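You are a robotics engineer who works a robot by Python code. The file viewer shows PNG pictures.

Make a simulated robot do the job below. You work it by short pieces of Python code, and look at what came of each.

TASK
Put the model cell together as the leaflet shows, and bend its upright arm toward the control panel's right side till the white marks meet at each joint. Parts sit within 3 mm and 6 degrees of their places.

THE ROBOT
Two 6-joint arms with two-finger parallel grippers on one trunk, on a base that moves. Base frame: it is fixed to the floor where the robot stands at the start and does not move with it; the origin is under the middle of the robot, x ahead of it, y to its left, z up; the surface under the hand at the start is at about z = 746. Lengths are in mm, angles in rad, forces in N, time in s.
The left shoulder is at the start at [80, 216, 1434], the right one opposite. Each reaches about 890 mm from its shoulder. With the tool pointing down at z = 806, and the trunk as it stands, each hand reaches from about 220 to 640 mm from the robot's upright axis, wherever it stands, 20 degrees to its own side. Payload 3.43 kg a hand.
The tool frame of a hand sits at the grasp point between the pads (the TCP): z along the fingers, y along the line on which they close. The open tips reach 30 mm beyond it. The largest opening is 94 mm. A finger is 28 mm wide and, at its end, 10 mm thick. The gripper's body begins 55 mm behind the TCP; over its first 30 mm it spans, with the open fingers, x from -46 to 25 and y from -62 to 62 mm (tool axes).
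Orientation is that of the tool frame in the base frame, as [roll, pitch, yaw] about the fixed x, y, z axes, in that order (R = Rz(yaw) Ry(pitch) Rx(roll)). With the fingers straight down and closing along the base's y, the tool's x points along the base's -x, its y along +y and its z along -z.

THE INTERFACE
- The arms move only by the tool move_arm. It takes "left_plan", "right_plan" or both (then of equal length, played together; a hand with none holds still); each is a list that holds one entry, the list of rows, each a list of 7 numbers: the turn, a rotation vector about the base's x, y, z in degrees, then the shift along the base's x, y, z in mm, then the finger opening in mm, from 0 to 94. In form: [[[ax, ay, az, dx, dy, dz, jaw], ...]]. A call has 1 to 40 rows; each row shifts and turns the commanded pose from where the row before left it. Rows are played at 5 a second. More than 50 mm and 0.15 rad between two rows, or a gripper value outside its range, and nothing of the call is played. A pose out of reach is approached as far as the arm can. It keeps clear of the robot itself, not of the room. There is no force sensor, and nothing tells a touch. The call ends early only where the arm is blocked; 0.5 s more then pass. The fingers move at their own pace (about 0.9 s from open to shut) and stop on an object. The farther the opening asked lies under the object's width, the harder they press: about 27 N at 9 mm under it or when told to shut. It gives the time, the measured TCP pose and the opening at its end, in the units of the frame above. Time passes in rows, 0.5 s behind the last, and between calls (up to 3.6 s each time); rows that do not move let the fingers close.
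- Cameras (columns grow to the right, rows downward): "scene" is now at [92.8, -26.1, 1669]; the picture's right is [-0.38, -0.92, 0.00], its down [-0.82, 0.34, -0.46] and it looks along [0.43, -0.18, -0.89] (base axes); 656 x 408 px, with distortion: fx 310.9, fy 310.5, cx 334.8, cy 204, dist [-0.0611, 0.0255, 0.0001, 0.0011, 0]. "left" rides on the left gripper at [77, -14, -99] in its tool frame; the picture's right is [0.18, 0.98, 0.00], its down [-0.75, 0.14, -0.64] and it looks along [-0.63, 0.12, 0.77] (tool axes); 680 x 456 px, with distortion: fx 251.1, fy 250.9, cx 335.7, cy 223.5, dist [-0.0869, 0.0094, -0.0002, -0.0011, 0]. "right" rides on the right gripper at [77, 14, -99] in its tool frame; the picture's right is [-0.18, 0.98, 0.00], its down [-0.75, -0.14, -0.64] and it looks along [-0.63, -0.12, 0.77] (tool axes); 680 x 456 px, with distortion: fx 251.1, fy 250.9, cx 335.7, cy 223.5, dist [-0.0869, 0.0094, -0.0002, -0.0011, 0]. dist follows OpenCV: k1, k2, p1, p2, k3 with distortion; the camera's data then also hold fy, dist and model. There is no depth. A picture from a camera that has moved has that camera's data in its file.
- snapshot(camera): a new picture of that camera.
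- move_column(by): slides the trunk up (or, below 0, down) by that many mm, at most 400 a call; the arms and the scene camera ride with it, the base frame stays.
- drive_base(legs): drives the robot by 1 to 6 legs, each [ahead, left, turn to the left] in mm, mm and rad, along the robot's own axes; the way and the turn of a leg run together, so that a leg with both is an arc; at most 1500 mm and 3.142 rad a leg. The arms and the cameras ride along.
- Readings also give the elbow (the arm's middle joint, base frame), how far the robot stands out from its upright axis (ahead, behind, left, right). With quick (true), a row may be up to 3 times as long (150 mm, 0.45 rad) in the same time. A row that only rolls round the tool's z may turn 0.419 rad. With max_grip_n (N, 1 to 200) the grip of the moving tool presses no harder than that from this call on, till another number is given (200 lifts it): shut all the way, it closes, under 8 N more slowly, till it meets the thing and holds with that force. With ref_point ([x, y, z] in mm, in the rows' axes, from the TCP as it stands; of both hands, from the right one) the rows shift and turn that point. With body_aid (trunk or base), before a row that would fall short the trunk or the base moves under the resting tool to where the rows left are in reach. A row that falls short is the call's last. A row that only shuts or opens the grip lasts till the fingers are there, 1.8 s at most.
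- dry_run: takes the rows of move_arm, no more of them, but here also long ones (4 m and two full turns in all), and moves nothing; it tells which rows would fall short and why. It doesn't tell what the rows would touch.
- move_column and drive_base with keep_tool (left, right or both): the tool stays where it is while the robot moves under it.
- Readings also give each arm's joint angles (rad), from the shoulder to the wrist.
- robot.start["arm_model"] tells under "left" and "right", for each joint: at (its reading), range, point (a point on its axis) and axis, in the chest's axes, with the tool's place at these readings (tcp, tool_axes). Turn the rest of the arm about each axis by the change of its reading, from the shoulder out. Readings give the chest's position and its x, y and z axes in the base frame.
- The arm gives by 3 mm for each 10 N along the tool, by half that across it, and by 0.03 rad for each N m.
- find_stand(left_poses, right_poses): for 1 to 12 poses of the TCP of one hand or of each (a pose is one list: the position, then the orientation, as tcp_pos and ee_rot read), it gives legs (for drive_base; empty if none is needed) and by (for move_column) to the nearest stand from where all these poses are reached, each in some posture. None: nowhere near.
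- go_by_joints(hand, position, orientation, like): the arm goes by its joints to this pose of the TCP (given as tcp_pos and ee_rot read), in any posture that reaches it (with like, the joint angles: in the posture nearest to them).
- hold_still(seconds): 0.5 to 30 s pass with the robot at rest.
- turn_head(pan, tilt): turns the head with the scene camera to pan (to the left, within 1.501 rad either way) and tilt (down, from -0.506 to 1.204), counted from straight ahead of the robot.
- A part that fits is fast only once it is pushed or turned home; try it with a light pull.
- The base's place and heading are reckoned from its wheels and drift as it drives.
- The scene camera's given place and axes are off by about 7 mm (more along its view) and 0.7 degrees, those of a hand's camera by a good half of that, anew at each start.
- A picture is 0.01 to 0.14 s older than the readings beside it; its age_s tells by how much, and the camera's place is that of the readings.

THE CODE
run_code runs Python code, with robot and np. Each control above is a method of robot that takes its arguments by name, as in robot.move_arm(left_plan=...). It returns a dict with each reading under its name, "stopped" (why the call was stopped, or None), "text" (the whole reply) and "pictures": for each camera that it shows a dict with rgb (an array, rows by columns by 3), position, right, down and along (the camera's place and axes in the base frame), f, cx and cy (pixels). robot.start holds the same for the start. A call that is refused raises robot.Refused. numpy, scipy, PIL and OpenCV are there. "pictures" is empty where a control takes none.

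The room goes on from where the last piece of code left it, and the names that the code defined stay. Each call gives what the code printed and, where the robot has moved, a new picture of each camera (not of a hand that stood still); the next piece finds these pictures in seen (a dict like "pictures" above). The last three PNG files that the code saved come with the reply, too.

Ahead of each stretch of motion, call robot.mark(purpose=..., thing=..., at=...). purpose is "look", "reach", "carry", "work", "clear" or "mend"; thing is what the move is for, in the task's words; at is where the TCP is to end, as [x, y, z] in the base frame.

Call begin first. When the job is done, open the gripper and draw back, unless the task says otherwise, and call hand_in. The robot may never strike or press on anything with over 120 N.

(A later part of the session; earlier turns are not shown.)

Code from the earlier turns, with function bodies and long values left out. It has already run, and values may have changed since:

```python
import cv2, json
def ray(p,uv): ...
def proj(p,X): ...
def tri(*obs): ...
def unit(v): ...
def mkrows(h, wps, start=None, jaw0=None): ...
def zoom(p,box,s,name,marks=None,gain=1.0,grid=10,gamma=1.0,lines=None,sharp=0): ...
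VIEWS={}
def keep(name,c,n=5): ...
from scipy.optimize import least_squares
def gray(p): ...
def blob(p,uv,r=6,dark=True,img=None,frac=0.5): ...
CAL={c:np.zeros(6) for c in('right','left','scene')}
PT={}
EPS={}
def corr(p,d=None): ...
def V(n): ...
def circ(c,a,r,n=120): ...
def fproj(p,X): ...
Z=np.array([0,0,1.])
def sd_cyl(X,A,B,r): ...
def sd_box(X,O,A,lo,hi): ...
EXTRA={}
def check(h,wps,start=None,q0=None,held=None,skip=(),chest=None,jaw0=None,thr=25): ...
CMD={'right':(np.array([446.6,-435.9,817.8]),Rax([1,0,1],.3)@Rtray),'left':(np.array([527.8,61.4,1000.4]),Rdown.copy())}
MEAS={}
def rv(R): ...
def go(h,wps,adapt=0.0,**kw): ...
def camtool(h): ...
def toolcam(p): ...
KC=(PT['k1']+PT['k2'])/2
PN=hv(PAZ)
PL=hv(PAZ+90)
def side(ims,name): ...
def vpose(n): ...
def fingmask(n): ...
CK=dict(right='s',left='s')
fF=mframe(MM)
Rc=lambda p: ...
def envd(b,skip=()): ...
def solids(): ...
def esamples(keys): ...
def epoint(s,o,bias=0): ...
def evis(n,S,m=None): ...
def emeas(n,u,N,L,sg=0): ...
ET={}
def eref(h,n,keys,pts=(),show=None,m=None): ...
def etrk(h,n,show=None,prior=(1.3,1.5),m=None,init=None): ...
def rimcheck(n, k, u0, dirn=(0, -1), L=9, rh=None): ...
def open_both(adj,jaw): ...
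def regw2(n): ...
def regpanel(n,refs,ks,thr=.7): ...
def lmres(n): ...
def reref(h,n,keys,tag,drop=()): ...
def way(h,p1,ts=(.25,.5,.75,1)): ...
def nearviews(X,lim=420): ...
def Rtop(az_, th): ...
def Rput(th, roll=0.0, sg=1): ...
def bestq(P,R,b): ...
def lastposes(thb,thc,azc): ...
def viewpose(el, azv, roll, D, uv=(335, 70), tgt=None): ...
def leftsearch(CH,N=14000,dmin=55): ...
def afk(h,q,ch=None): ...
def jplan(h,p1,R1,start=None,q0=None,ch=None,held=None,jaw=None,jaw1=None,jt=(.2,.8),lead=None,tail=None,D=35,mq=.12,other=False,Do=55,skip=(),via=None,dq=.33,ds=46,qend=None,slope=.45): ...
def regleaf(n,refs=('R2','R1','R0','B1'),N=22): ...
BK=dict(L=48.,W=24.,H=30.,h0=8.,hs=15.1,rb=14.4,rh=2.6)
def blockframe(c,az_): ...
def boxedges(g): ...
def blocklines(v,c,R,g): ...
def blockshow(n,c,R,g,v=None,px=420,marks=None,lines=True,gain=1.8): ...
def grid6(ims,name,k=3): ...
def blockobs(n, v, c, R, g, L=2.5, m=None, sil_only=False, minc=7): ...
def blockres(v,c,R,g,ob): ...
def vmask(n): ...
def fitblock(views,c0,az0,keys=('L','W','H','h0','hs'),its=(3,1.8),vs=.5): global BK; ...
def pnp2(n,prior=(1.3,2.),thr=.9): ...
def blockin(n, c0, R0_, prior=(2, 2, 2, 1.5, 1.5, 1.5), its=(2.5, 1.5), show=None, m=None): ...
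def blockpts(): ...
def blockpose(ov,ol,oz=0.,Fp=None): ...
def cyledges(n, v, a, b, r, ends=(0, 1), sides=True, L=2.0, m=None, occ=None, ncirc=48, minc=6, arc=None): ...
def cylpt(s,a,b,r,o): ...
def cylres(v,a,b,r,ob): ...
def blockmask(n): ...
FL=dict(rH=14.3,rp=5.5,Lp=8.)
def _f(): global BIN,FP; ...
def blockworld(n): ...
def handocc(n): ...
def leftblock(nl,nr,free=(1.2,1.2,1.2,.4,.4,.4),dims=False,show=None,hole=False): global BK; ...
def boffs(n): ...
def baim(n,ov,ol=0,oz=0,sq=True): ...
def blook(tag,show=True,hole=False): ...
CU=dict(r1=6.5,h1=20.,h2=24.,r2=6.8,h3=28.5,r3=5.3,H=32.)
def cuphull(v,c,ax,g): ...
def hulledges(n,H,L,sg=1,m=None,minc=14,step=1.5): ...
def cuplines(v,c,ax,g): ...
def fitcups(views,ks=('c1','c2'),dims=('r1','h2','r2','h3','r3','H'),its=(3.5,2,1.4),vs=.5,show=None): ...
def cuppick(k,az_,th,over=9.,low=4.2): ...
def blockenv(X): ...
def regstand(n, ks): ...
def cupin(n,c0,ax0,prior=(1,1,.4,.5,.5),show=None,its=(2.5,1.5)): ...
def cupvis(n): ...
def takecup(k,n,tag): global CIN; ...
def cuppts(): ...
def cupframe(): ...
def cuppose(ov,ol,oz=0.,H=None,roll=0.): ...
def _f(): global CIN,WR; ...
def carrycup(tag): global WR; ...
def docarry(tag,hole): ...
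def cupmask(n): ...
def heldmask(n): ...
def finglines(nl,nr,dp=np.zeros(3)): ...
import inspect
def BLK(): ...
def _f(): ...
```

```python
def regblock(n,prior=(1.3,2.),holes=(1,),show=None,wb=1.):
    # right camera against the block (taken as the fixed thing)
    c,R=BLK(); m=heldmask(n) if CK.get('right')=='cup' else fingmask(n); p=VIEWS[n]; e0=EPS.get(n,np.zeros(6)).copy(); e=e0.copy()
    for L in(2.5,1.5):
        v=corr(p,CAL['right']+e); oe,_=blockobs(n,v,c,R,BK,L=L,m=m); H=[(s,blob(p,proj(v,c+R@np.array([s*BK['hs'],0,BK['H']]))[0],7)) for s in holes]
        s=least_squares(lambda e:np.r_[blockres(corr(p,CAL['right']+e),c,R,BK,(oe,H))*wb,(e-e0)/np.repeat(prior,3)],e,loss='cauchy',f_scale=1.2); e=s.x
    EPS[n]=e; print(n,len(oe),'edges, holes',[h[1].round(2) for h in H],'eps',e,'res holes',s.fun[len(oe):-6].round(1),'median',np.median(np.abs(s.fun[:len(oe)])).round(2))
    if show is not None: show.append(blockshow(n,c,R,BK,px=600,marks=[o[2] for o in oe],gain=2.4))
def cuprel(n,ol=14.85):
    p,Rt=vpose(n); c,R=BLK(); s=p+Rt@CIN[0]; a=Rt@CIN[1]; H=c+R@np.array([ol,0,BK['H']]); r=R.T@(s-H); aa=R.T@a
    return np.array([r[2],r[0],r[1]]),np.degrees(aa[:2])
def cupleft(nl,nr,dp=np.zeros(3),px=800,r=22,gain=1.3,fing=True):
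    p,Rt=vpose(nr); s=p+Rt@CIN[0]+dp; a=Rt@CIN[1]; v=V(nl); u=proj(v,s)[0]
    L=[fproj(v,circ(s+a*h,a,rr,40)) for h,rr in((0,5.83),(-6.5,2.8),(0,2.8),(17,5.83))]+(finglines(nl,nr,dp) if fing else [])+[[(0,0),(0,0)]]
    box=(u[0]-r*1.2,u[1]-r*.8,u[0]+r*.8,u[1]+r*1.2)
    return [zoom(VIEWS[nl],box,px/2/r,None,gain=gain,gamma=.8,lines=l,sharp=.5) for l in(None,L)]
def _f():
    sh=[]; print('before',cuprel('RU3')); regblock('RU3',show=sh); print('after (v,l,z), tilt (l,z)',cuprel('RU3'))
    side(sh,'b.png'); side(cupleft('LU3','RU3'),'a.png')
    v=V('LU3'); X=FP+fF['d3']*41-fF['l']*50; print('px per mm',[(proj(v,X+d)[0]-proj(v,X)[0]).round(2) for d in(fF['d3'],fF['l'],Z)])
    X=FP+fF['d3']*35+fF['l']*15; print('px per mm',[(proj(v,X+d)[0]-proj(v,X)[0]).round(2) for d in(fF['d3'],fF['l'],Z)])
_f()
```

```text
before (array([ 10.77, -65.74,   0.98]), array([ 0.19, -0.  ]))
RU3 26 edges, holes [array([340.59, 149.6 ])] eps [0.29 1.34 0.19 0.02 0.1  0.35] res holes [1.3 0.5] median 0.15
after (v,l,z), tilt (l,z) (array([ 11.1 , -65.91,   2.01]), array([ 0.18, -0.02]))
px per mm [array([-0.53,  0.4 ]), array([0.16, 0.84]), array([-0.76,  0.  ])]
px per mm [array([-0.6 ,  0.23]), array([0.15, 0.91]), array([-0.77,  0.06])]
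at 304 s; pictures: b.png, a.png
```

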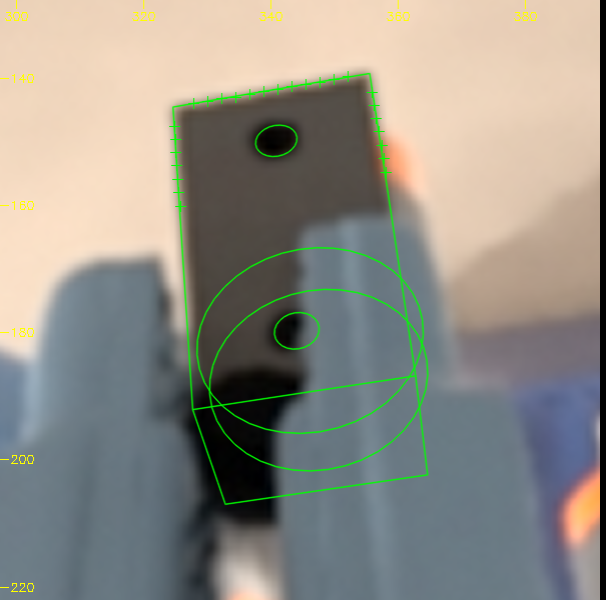

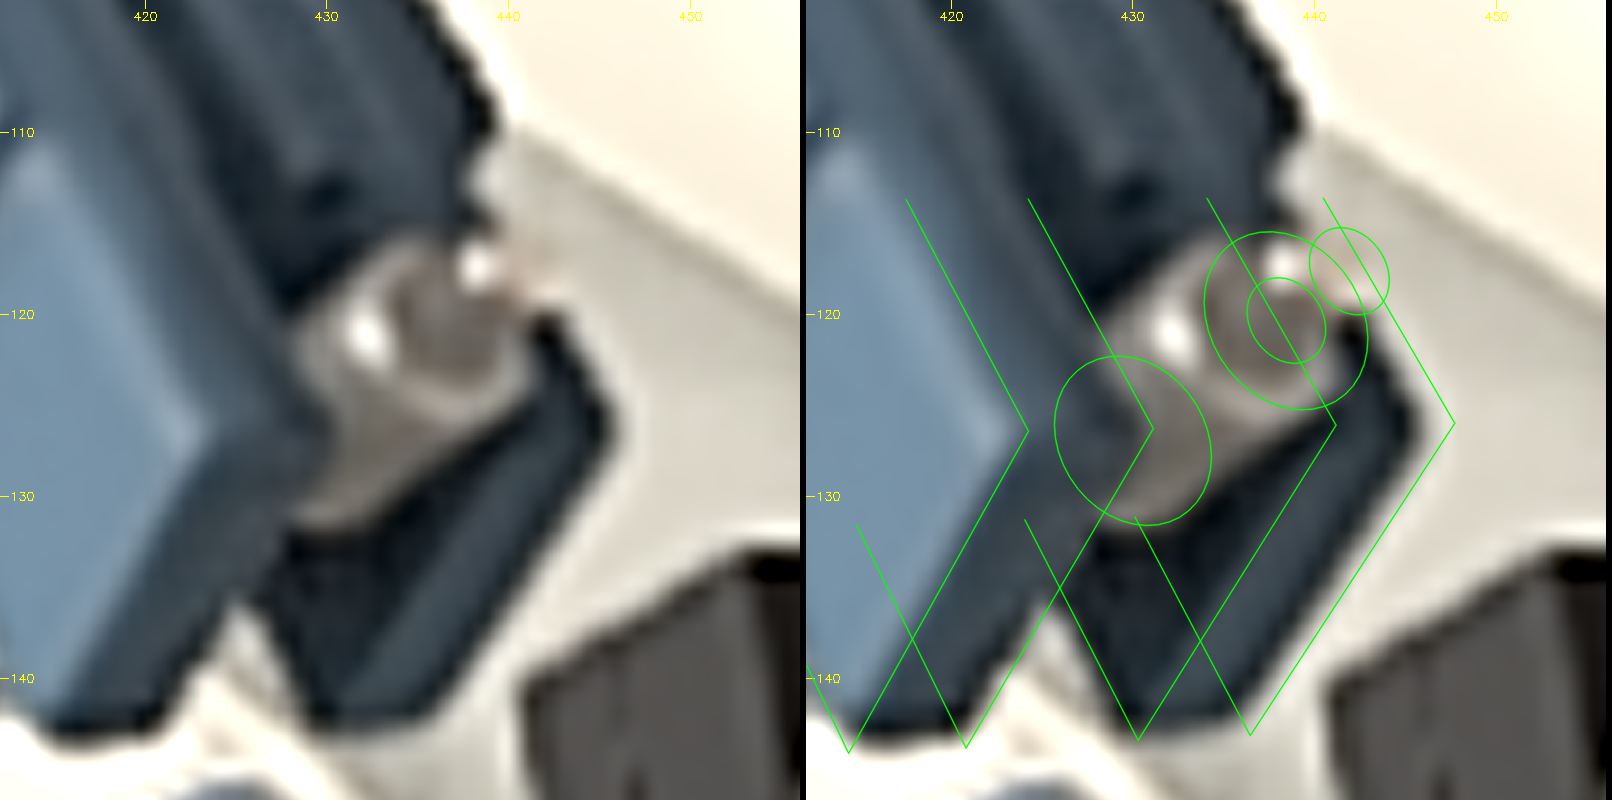

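```python
def regblockL(n,show=None,extra=(),prior=(1.5,4.)):
    c,R=BLK(); p=VIEWS[n]; C=solids(); d3=fF['d3']; g=BK; E=boxedges(g); e0=EPS[n].copy(); x=np.r_[e0,0.]
    occ0=[(lambda P,c_=C[k]:sd_cyl(P,*c_)) for k in('wA','wB','fo','capwR','capwL')]+[lambda P:sd_cyl(P,FP-d3*30,FP,FL['rH'])]+list(extra)
    obox=lambda P:sd_box(P,c,R.T,(-g['L']/2,-g['W']/2,g['h0']),(g['L']/2,g['W']/2,g['H'])); odisc=lambda P:sd_cyl(P,c,c+R[:,2]*g['h0'],g['rb'])
    G=gray(p); val=lambda u:float(cv2.remap(G.astype(np.float32),np.float32([[u[0]]]),np.float32([[u[1]]]),cv2.INTER_LINEAR)[0,0])
    def sat(u,N):
        a,b=val(u+N*2.5),val(u-N*2.5); return np.sign(a-b)*np.clip((max(a,b)-190)/50,0,1)
    for L in(2.6,1.8):
        v=corr(p,CAL['left']+x[:6]); od=cyledges(n,v,c,c+R[:,2]*g['h0'],g['rb'],ends=(0,1),L=L,occ=occ0+[obox,odisc],minc=10); oe,_=blockobs(n,v,c,R,g,L=L,minc=10); k_=[]
        for o in oe:
            X=c+R@(E[o[0]][0]+(E[o[0]][1]-E[o[0]][0])*o[1]); P=X+unit(v['position']-X)*np.arange(1.5,120,1.5)[:,None]
            if min(f(P).min() for f in occ0+[odisc])>1.: k_.append(o)
        sb=np.array([sat(o[2],o[3])*o[4] for o in k_]); sd=np.array([sat(o[1],o[2]) for o in od])
        def res(x):
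            v=corr(p,CAL['left']+x[:6]); return np.r_[(cylres(v,c,c+R[:,2]*g['h0'],g['rb'],od)-sd*x[6])/.45,blockres(v,c,R,g,(k_,[]))-sb*x[6]/.45,(x[:6]-e0)/np.repeat(prior,3),x[6]/.7]
        s=least_squares(res,x,loss='cauchy',f_scale=1.3); x=s.x
    u0=proj(V(n),c+R[:,2]*20)[0]; EPS[n]=x[:6]; print(n,len(od),len(k_),'edges; glare',x[6].round(2),'eps',x[:6],'block moves px',(proj(V(n),c+R[:,2]*20)[0]-u0).round(2),'median',np.median(np.abs(s.fun)).round(2))
    if show is not None: show.append(blockshow(n,c,R,BK,px=800,marks=[o[1] for o in od]+[o[2] for o in k_],gain=1.3))
def _f():
    sh=[]; regblockL('LU3',sh); side(sh,'b.png'); side(cupleft('LU3','RU3'),'a.png')
_f()
```

```text
LU3 58 59 edges; glare 0.0 eps [-0.78  0.28  0.54  2.26  2.28  0.43] block moves px [-0.66  0.46] median 0.45
at 304 s; pictures: b.png, a.png
```

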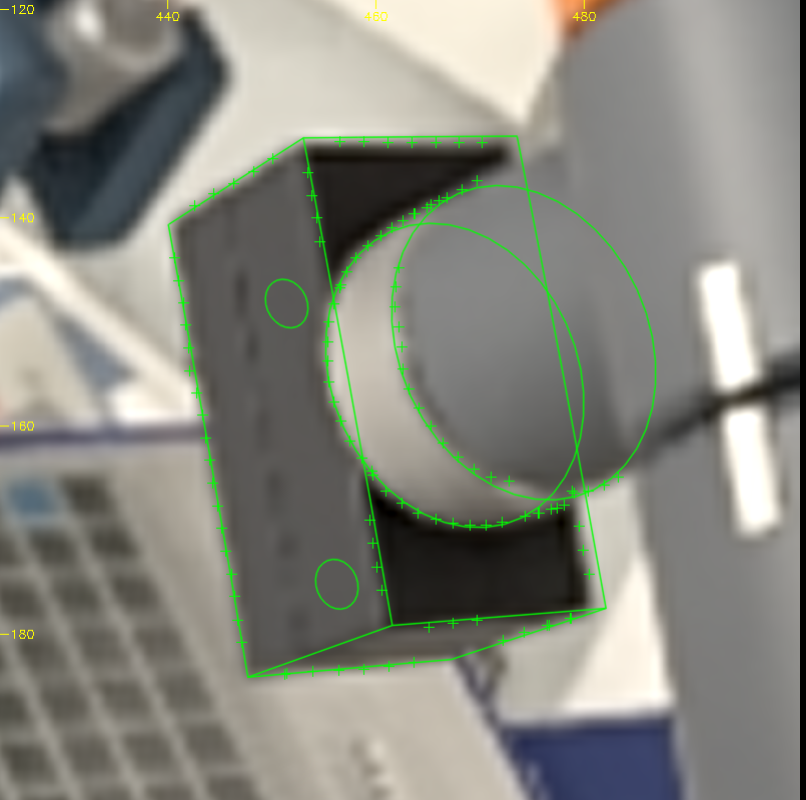

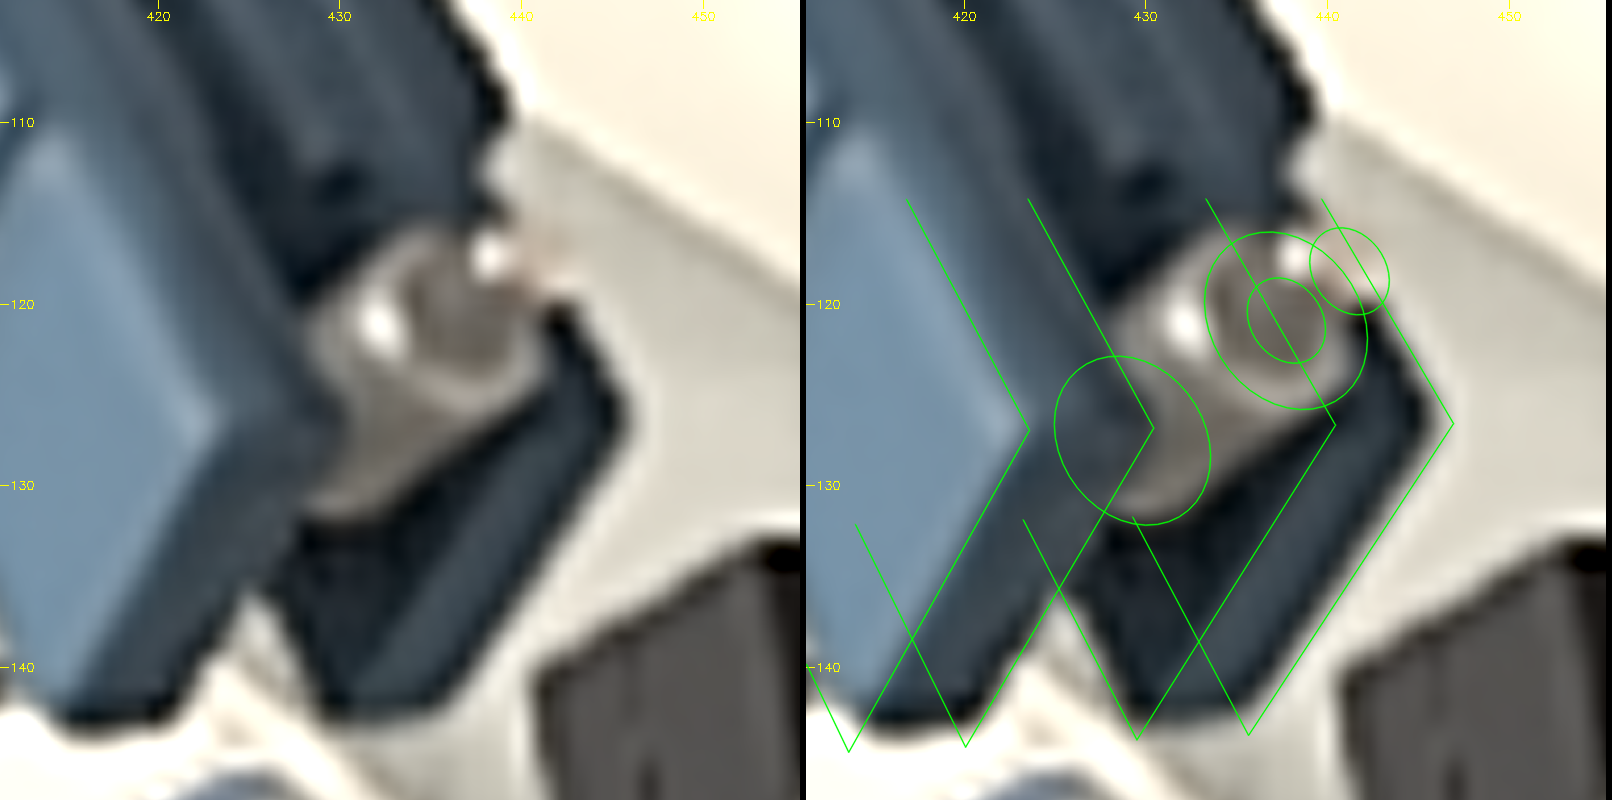

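```python
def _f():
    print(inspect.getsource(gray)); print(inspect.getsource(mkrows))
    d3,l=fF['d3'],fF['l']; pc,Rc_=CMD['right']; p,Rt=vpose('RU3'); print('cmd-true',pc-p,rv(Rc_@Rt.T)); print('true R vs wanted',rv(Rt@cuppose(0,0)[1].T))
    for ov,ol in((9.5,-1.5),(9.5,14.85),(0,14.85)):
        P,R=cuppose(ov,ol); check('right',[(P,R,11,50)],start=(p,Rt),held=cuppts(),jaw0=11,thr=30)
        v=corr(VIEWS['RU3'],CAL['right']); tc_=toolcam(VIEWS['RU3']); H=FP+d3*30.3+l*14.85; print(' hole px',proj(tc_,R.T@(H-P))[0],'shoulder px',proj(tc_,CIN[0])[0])
_f()
```

```text
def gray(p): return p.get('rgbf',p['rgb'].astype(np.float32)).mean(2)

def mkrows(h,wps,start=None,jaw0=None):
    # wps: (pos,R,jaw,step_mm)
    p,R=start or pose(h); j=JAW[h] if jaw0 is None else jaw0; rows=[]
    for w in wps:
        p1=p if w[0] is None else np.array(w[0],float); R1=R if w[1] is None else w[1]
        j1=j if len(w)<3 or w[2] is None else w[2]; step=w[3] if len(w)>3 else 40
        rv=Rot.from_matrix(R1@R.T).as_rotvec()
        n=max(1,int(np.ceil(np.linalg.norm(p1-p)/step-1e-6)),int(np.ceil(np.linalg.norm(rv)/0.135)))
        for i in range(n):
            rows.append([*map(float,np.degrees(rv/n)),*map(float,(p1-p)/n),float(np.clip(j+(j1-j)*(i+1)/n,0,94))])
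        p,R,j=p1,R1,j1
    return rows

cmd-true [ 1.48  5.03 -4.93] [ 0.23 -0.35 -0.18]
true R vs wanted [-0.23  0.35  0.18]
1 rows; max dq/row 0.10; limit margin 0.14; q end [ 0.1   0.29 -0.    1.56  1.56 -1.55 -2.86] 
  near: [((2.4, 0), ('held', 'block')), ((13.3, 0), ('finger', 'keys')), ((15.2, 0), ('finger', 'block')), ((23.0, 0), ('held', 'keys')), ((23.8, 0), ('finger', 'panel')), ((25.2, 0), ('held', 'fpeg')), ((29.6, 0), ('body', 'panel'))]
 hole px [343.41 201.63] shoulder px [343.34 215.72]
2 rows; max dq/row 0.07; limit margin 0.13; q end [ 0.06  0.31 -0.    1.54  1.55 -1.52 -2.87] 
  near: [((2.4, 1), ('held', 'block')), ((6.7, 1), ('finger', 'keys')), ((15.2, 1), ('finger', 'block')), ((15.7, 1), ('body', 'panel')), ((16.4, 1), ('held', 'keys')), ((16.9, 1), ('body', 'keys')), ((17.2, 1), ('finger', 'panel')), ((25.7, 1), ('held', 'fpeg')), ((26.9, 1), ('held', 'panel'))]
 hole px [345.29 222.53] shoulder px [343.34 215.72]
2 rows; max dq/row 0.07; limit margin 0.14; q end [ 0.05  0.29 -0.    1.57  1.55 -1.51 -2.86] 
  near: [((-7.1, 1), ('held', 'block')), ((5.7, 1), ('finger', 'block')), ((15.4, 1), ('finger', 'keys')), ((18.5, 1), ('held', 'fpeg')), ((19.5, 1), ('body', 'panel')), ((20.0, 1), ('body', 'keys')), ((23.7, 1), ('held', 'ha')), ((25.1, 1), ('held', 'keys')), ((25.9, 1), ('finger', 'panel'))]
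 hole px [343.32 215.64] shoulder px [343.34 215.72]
at 304 s; pictures: none, as the robot has not moved
```

```python
def _f():
    d3,l=fF['d3'],fF['l']; pc,Rc_=CMD['right']
    robot.mark(purpose='carry',thing='cup for the left hole of the tool block',at=[float(x) for x in cuppose(0,14.85)[0]])
    tg=pc+l*29-Z*2.1-d3*1.5
    go('right',[(pc+(tg-pc)*f,None,0,50) for f in(.3,.62,.87,1)])
    keep('RU4','right',10); keep('LU4','left',10)
    EPS['RU4']=EPS['RU3'].copy(); EPS['LU4']=EPS['LU3'].copy(); print('by readings',cuprel('RU4')); c,R=BLK()
    side([blockshow('RU4',c,R,BK,px=700,gain=2.4),blockshow('RU4',c,R,BK,px=700,gain=2.4,lines=False)],'b.png'); side(cupleft('LU4','RU4'),'a.png')
_f()
```

```text
right at [ 573.53 -275.23  921.85] err [-1.21 -3.71  3.51] rot err [-0.23  0.34  0.1 ] gap 11.1 q [0.133, 0.269, 0.0, 1.597, 1.567, -1.592, -2.85] t 304.9 chest z 1206.3
by readings (array([  7.95, -36.83,  -1.45]), array([ 0.1 , -0.02]))
at 305 s; pictures: scene, right, b.png, a.png
```

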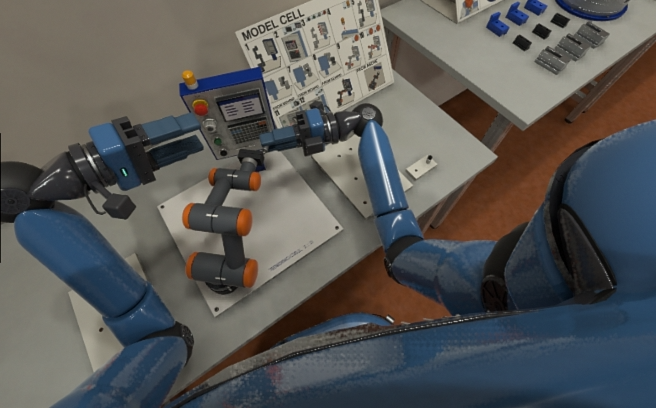

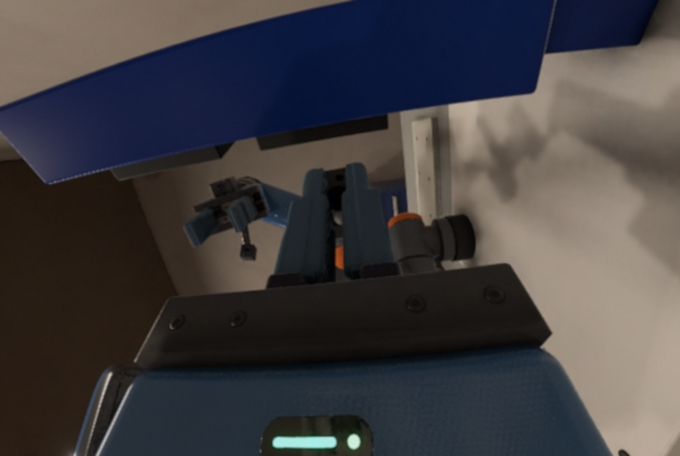

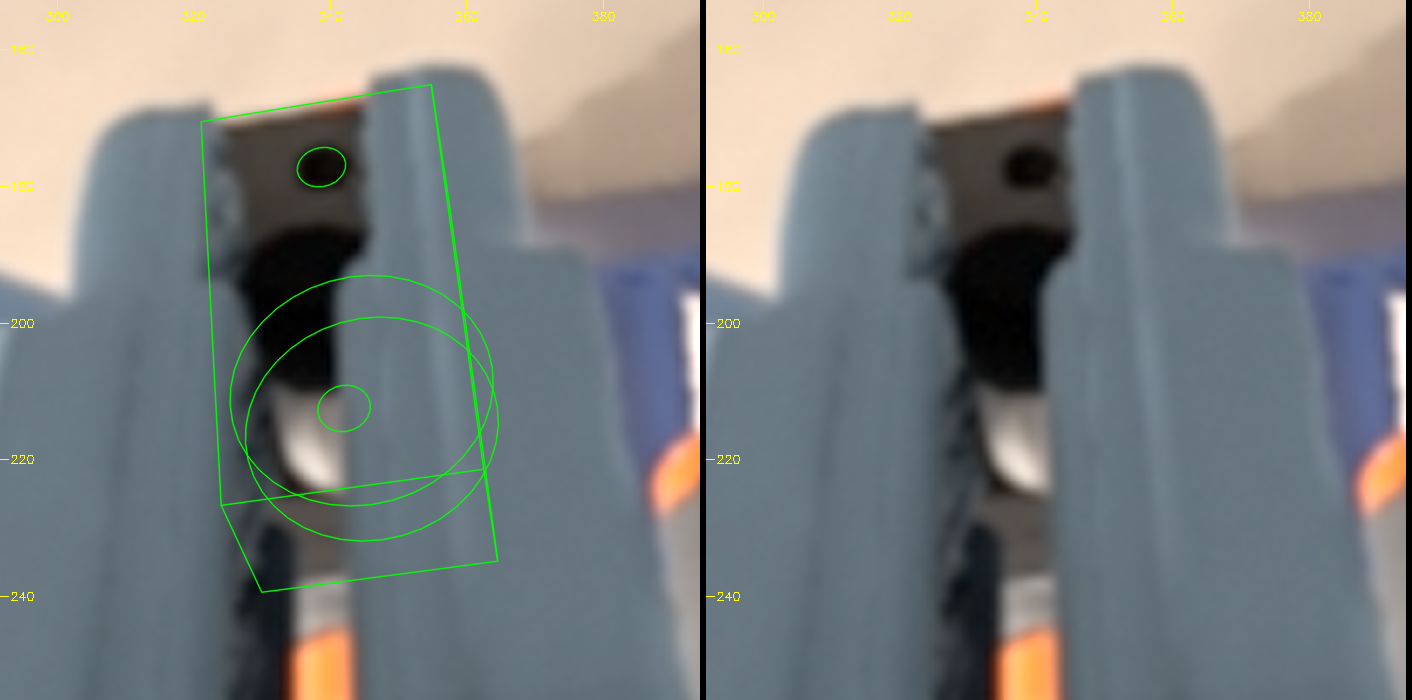

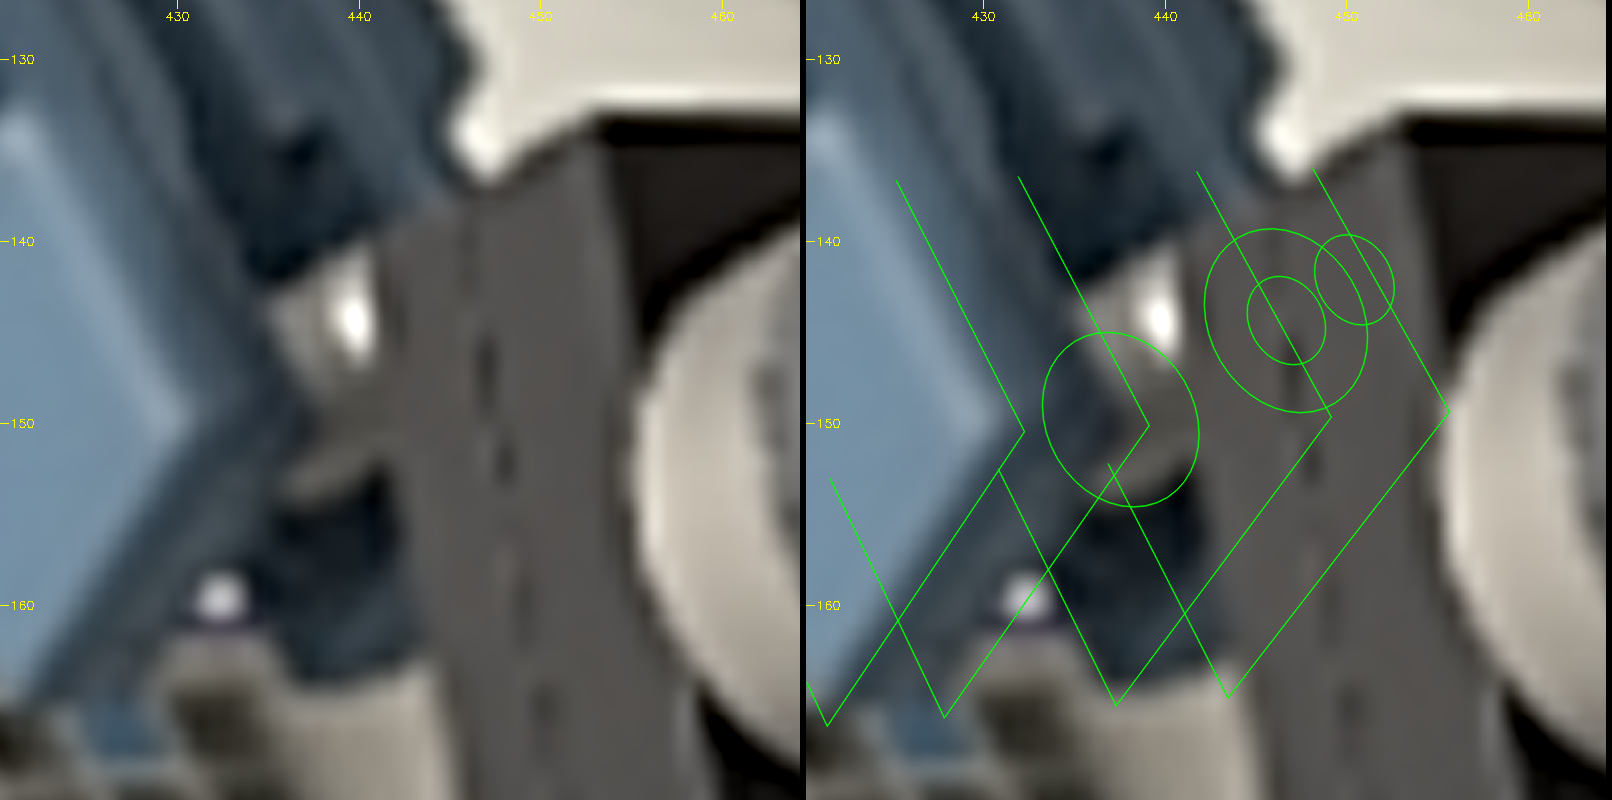

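```python
def fingpatch(nl,nr,s=.25):
    # the upper finger's outer face, resampled in tool coordinates
    p,R=vpose(nr); sg=np.sign(R[2,1]); g=VIEWS[nr]['st']['right_finger_gap']/2+1.2; y=sg*(g+9)+1.2
    xs=np.arange(-22,16,s); zs=np.arange(0,38,s); X,Zz=np.meshgrid(xs,zs); P=np.stack([X.ravel(),np.full(X.size,y),Zz.ravel()],1)@R.T+p; u=fproj(V(nl),P).astype(np.float32)
    im=cv2.remap(VIEWS[nl].get('rgbf',VIEWS[nl]['rgb'].astype(np.float32)),u[:,0].reshape(X.shape),u[:,1].reshape(X.shape),cv2.INTER_CUBIC); return im,xs,zs,y
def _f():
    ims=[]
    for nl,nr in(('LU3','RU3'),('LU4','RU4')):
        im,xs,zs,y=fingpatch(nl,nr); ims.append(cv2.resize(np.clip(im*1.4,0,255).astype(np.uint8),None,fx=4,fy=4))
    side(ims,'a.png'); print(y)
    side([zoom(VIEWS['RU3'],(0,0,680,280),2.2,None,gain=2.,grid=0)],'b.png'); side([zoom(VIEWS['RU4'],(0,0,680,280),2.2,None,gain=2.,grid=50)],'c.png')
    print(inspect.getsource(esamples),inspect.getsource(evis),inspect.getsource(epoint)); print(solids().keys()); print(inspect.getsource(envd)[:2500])
_f()
```

```text
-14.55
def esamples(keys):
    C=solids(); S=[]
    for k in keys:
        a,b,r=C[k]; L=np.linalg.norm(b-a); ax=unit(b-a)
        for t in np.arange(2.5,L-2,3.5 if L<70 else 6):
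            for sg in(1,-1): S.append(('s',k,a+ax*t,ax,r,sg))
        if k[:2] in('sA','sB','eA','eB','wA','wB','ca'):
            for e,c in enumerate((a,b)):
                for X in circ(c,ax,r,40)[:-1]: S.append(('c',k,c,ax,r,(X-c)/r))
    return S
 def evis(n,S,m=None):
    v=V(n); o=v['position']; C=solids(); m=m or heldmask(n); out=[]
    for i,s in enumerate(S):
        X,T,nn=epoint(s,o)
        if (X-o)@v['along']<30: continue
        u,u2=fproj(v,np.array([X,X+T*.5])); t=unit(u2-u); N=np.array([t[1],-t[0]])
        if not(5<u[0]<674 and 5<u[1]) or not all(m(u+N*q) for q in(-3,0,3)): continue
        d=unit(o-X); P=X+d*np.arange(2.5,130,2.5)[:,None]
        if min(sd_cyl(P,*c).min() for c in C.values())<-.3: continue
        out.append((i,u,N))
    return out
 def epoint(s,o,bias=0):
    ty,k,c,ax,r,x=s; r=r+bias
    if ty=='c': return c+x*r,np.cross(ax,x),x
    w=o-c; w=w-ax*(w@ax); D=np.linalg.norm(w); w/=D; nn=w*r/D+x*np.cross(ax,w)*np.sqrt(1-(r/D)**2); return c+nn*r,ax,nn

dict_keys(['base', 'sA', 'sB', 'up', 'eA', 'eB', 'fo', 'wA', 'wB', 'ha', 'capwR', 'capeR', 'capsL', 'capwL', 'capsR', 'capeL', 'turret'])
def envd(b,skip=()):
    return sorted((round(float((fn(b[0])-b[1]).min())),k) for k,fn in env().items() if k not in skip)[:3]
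at 305 s; pictures: a.png, b.png, c.png
```

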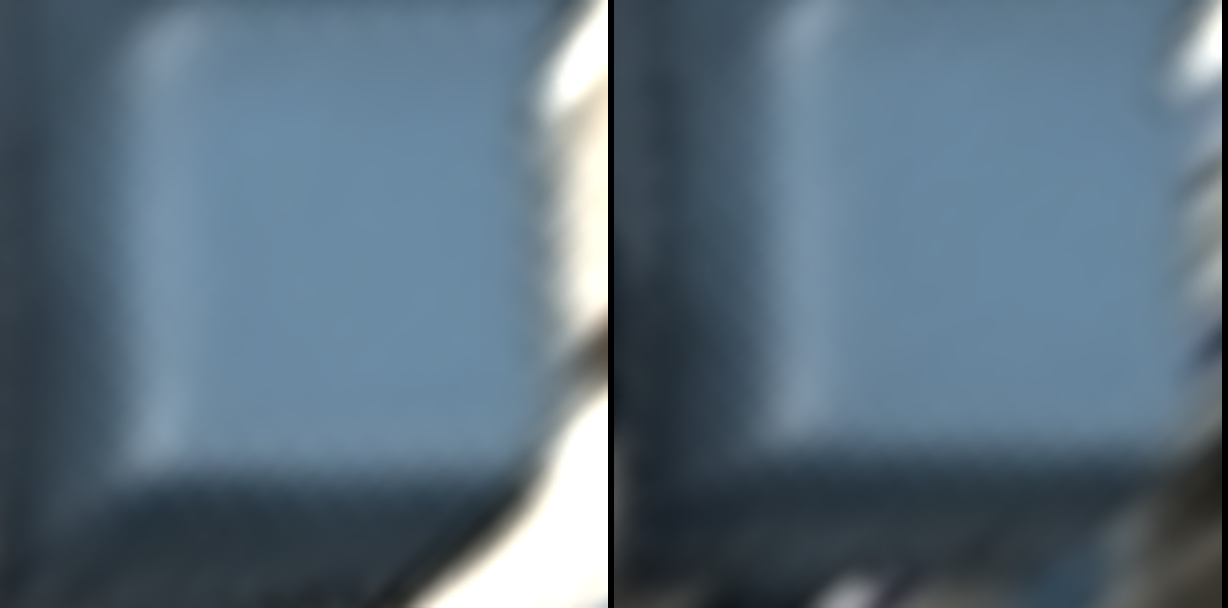

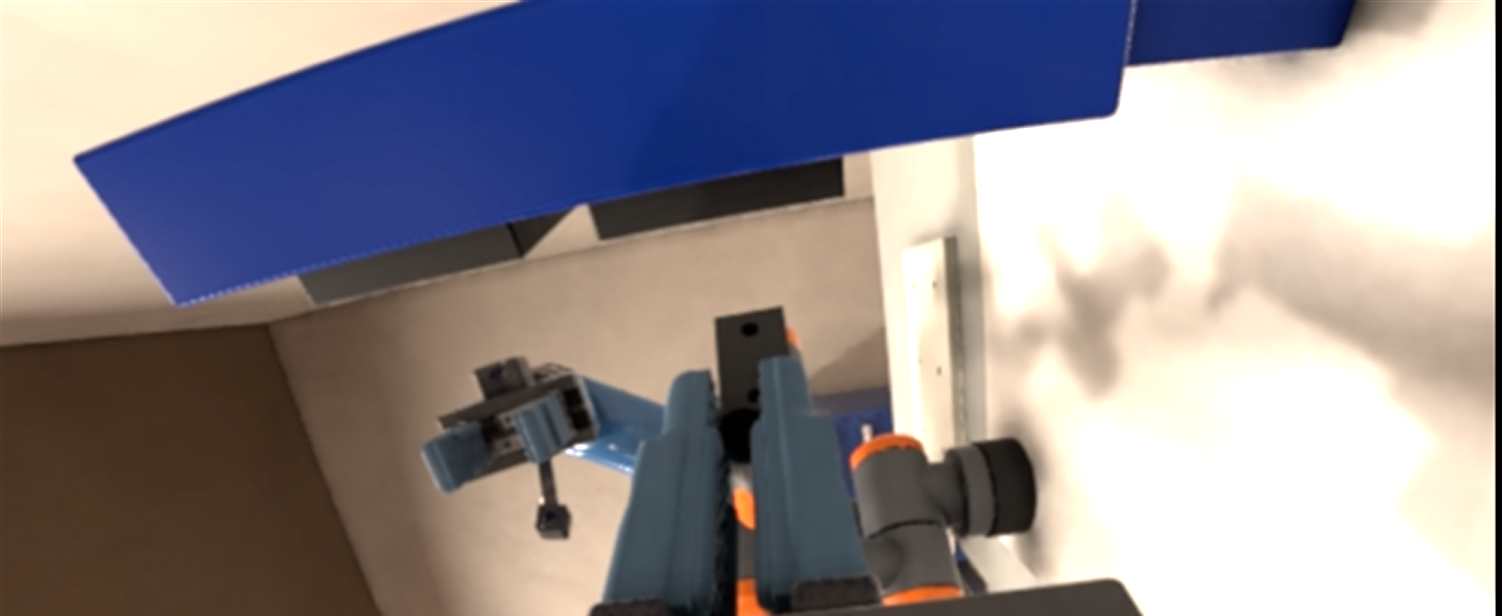

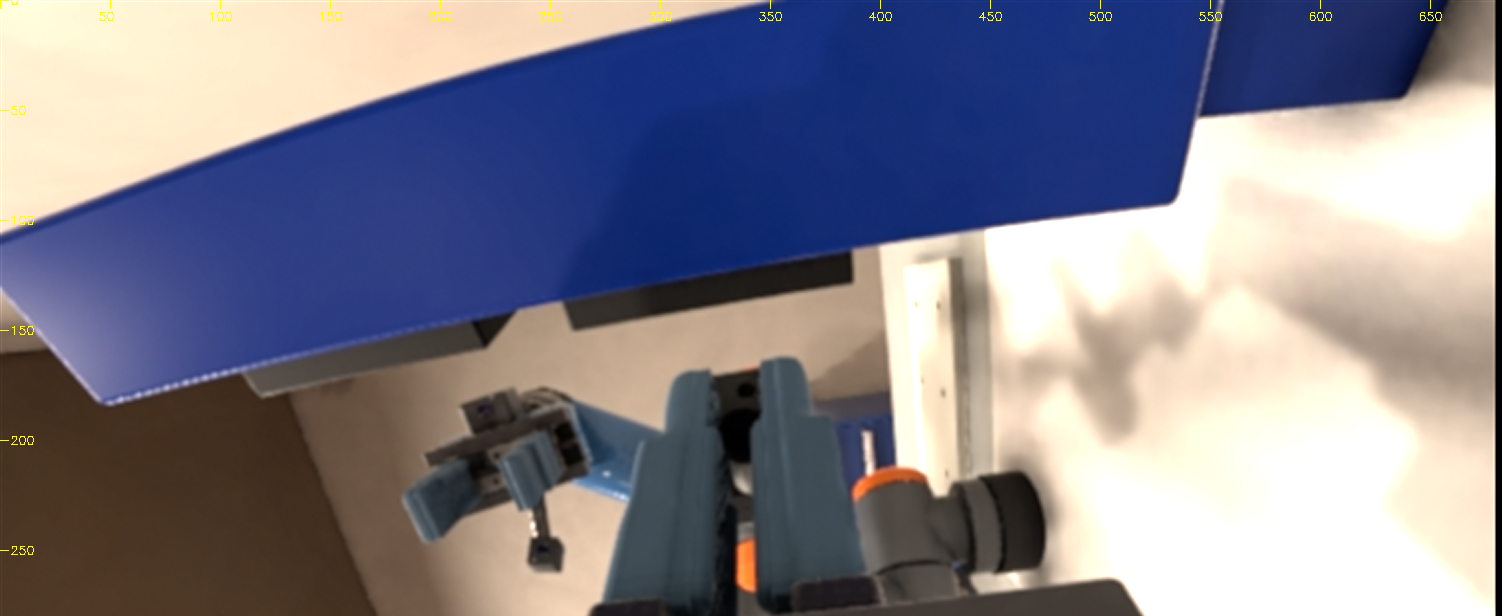

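```python
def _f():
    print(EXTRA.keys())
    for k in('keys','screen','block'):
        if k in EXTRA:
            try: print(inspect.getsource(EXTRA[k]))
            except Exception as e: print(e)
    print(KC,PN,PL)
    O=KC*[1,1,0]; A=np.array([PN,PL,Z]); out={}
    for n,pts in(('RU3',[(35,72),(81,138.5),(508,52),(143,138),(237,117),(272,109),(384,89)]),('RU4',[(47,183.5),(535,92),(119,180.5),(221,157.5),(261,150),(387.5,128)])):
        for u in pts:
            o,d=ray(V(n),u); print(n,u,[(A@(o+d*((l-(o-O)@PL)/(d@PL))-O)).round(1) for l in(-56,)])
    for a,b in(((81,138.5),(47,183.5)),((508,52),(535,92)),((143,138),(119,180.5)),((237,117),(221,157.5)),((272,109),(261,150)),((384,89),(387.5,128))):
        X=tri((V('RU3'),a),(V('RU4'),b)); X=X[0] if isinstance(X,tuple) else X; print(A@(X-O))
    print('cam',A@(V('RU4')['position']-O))
_f()
```

```text
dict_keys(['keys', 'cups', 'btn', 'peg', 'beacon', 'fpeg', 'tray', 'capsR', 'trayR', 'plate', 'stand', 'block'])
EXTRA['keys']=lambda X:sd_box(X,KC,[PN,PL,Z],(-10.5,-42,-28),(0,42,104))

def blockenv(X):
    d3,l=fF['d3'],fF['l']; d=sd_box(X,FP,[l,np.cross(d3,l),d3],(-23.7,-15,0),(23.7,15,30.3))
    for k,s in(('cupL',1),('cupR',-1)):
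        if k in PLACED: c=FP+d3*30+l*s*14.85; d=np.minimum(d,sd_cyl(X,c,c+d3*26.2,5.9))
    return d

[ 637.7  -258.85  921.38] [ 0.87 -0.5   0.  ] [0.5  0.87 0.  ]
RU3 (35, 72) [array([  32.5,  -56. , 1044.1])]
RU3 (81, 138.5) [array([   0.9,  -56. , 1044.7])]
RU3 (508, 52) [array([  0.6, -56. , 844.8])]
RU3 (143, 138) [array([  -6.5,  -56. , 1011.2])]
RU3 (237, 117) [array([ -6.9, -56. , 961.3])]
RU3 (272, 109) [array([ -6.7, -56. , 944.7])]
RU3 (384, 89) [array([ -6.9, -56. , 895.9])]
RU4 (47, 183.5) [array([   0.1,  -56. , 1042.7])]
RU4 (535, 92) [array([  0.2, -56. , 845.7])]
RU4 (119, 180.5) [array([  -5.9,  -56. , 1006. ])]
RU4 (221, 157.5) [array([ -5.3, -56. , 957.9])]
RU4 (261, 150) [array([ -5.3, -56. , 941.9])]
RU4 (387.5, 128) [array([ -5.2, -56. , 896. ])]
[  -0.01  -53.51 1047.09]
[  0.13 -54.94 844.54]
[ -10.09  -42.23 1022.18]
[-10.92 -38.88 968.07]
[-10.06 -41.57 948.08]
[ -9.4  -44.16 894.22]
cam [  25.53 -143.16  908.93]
at 305 s; pictures: none, as the robot has not moved
```

```python
def _mk():
    O=KC*[1,1,0]; A=np.array([PN,PL,Z]); W=lambda *x:O+np.array(x,float)@A
    return [(W(0,-55,850),W(0,-55,1040),0),(W(3,-54,1046.5),W(28,-54,1046.5),0),(W(3,-55,845),W(28,-55,845),0),(W(30,-55,900),W(30,-55,1040),0),
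            (W(-10,-42,897),W(-10,-42,945),0),(W(-9,-42,948),W(-4,-42,948),0),(W(-9,-42,894.5),W(-4,-42,894.5),0),(W(-10,-42,971),W(-10,-42,1019),0),(W(-9,-42,1022),W(-5,-42,1022),0)]
PLN=_mk(); JO={}
def lineobs(n,L=4.):
    v=V(n); m=heldmask(n); out=[]
    for i,(a,b,_) in enumerate(PLN):
        ln_=np.linalg.norm(np.diff(fproj(v,np.array([a,b])),axis=0)); k=int(np.clip(ln_/5,3,14)); o=[]
        for t in(np.arange(k)+.5)/k:
            X=a+(b-a)*t
            if unit(X-v['position'])@v['along']<.5: continue
            u,u2=fproj(v,np.array([X,X+unit(b-a)*.3])); T=unit(u2-u); N=np.array([T[1],-T[0]])
            if not(12<u[0]<668 and 8<u[1]) or not(m(u+N*5) and m(u-N*5)): continue
            e=emeas(n,u,N,L)
            if e is not None and e[2]>7: o.append((t,u+N*e[0],N))
        if len(o)>=2: out.append((i,np.array([x[0] for x in o]),np.array([x[1] for x in o]),np.array([x[2] for x in o])))
    return out
def fingobs(nl,nr):
    p,R=vpose(nr); v=V(nl); sg=np.sign(R[2,1]); y=sg*(11.1/2+10.2)+1.2; out=[]
    for kind,P,T in [(0,np.array([-14,y,z]),np.array([0,0,1.])) for z in np.arange(10,25,2.)]+[(1,np.array([x,y,29.]),np.array([1.,0,0])) for x in np.arange(-9,7,2.)]:
        u,u2,ui=fproj(v,np.array([P,P+T*.3,[0,y,18]])@R.T+p); t=unit(u2-u); N=np.array([t[1],-t[0]]); N*=np.sign((ui-u)@N); e=emeas(nl,u,N,2.6,1)
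        if e is not None: out.append((kind,P,u+N*e[0],N))
    return out
def addview(nr,nl,holes=(),like=None,L=4.):
    if like: EPS[nr]=EPS[like[0]].copy()*.5
    etrk('left',nl,init=EPS[ET['left'][0]],prior=(1.,2.))
    c,R=BLK(); v=V(nr); oe,_=blockobs(nr,v,c,R,BK,L=2.5,m=heldmask(nr)); H=[(s,blob(VIEWS[nr],proj(v,c+R@np.array([s*BK['hs'],0,BK['H']]))[0],5.5)) for s in holes]
    JO[nr]=dict(nl=nl,blk=(oe,H),lines=lineobs(nr,L),fing=fingobs(nl,nr),cup=JO.get(nr,{}).get('cup'))
def joint(ns,ol=14.85,useblk=None,show=False):
    global CIN,PLN,JX
    c,R=BLK(); nL=len(PLN); c0,a0=CIN0; Bc=np.array([a0,unit(np.cross([0,1.,0],a0)),[0,1.,0]])
    Bl=[np.array([unit(np.cross(b-a,PL)),PL]) for a,b,_ in PLN0]
    def un(x):
        E=x[:6*len(ns)].reshape(-1,6); k=6*len(ns); return E,x[k:k+4*nL].reshape(nL,2,2),x[k+4*nL:k+4*nL+2],x[-3:]
    def res(x,vb=False):
        E,Lx,fx,cx=un(x); r=[]
        for n,e in zip(ns,E):
            o=JO[n]; v=corr(VIEWS[n],CAL['right']+e); M,t=camtool('right'); Rt=Rc(v)@M.T; p=v['position']-Rt@t; vl=V(o['nl']); rr={}
            if (useblk is None or n in useblk) and (o['blk'][0] or o['blk'][1]): rr['blk']=blockres(v,c,R,BK,o['blk'])*np.r_[np.full(len(o['blk'][0]),.6),np.ones(2*len(o['blk'][1]))]
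            q=[]
            for i,t_,U_,N in o['lines']:
                a=PLN0[i][0]+Lx[i,0]@Bl[i]; b=PLN0[i][1]+Lx[i,1]@Bl[i]; q.append(((fproj(v,a+(b-a)*t_[:,None])-U_)*N).sum(1)/(.25*np.sqrt(len(t_))))
            rr['lines']=np.concatenate(q)
            if o['fing']:
                P=np.array([f[1]+(np.array([fx[0],0,0]) if f[0]==0 else np.array([0,0,fx[1]])) for f in o['fing']]); rr['fing']=((fproj(vl,P@Rt.T+p)-np.array([f[2] for f in o['fing']]))*np.array([f[3] for f in o['fing']])).sum(1)/.7
            if o['cup'] is not None: rr['cup']=(proj(vl,p+Rt@(c0+cx@Bc))[0]-o['cup'])/.35
            rr['prior']=e/np.repeat([1.3,2.],3); r+=list(rr.values())
            if vb: print(' ',n,{k:(np.round(x_,1).tolist() if len(x_)<7 else (len(x_),float(np.sqrt(np.mean(x_**2)).round(2)))) for k,x_ in rr.items()})
        return np.concatenate(r+[(Lx/np.array([1.,1.2])).ravel(),fx/1.,cx/np.array([.6,.4,.2])])
    x=np.r_[np.concatenate([EPS[n] for n in ns]),np.zeros(4*nL+5)]; s=least_squares(res,x,loss='cauchy',f_scale=1.5); E,Lx,fx,cx=un(s.x); res(s.x,True)
    PLN=[(PLN0[i][0]+Lx[i,0]@Bl[i],PLN0[i][1]+Lx[i,1]@Bl[i],0) for i in range(nL)]; CIN=(c0+cx@Bc,a0); print(' finger',fx,'cup (along, across, y)',cx)
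    for n,e in zip(ns,E): EPS[n]=e.copy(); print(' ',n,'cup - hole (v,l,z), tilt',*cuprel(n,ol))
PLN0=list(PLN); CIN0=(CIN[0].copy(),CIN[1].copy())
def _f():
    eref('left','LU3',['capeL','capwL','capwR','eA','eB','fo','wA','wB'])
    addview('RU3','LU3',(1,)); JO['RU3']['cup']=np.array([436.9,120.7]); addview('RU4','LU4',(1,),like=('RU3',),L=6)
    joint(['RU3','RU4']); addview('RU3','LU3',(1,),L=2.5); addview('RU4','LU4',(1,),L=2.5); joint(['RU3','RU4'])
    o=JO['RU4']; side([zoom(VIEWS['RU4'],(0,0,680,280),2.2,None,gain=2.,grid=0,marks=np.vstack([l[2] for l in o['lines']]+[[x[2] for x in o['blk'][0]]] if o['blk'][0] else [l[2] for l in o['lines']]))],'a.png'); print(o['blk'][1],len(o['blk'][0]))
_f()
```

```text
LU3 287 edge samples
LU3 287 edges, median |r| 0.00 px; 0 points [] eps [-0.8   0.27  0.5   2.23  2.34  0.55]
LU4 282 edges, median |r| 0.06 px; 0 points [] eps [-0.84 -0.01  0.41  2.17  2.18  0.91]
  RU3 {'blk': (28, 0.31), 'lines': (65, 0.68), 'fing': (16, 0.17), 'cup': [3.0, 0.6], 'prior': [0.4, 0.7, 0.7, -0.5, -0.2, -0.7]}
  RU4 {'blk': (8, 0.42), 'lines': (74, 0.85), 'fing': (16, 0.13), 'prior': [-0.5, 1.1, -0.5, 0.3, 1.6, 2.1]}
 finger [ 0.03 -0.17] cup (along, across, y) [ 0.12  0.29 -0.05]
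  RU3 cup - hole (v,l,z), tilt [ 10.68 -65.67   2.  ] [ 0.22 -0.01]
  RU4 cup - hole (v,l,z), tilt [  8.87 -37.43  -1.06] [0.12 0.03]
LU3 287 edges, median |r| 0.00 px; 0 points [] eps [-0.8   0.27  0.5   2.22  2.34  0.57]
LU4 282 edges, median |r| 0.06 px; 0 points [] eps [-0.84 -0.01  0.41  2.17  2.18  0.92]
  RU3 {'blk': (28, 0.28), 'lines': (66, 0.71), 'fing': (16, 0.18), 'cup': [2.6, 0.5], 'prior': [0.4, 0.8, 0.5, -0.6, -0.3, -0.4]}
  RU4 {'blk': (8, 0.4), 'lines': (67, 0.58), 'fing': (16, 0.12), 'prior': [-0.5, 1.1, -0.6, 0.2, 1.3, 2.5]}
 finger [-0.06 -0.02] cup (along, across, y) [ 0.16  0.27 -0.06]
  RU3 cup - hole (v,l,z), tilt [ 10.89 -65.8    1.99] [ 0.23 -0.03]
  RU4 cup - hole (v,l,z), tilt [  9.08 -37.54  -1.05] [ 0.14 -0.01]
[(1, array([338.99, 177.3 ]))] 6
at 305 s; pictures: a.png
```

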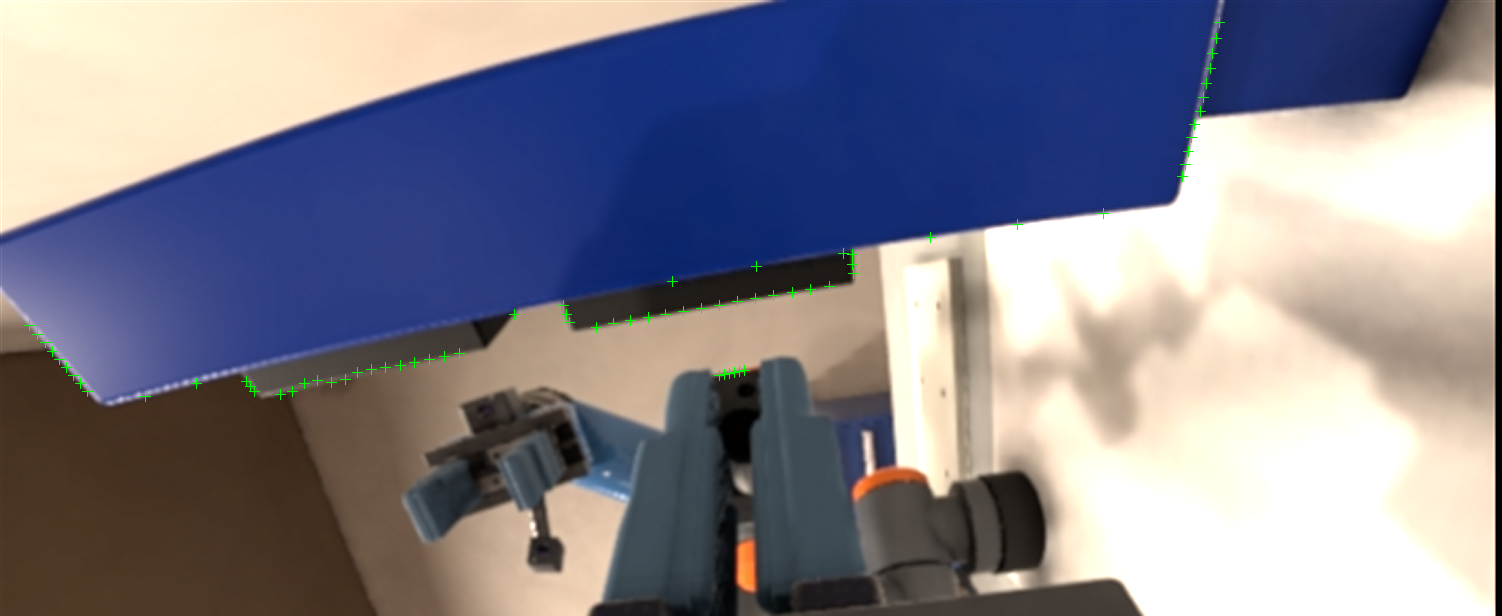

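```python
def _f():
    sh=[]; print(CIN)
    c,a=cupin('RU4',*CIN0,prior=(1,1,.3,1.,1.),show=sh)
    sh.append(zoom(VIEWS['RU4'],(305,145,385,235),7.5,None,gain=2.5,gamma=.7)); sh.append(zoom(VIEWS['RU4'],(305,145,385,235),7.5,None,gain=2.5,gamma=.7,lines=cuplines(toolcam(VIEWS['RU4']),*CIN,CU)))
    side(sh,'a.png')
_f()
```

```text
(array([-20.96,   1.09,  27.99]), array([ 0.92,  0.  , -0.38]))
RU4 31 7 edges; shift [-0.2  -0.35  0.   -0.29  0.45] shoulder at [-20.95   0.67  28.41] [ 0.93  0.01 -0.38]
at 305 s; pictures: a.png
```

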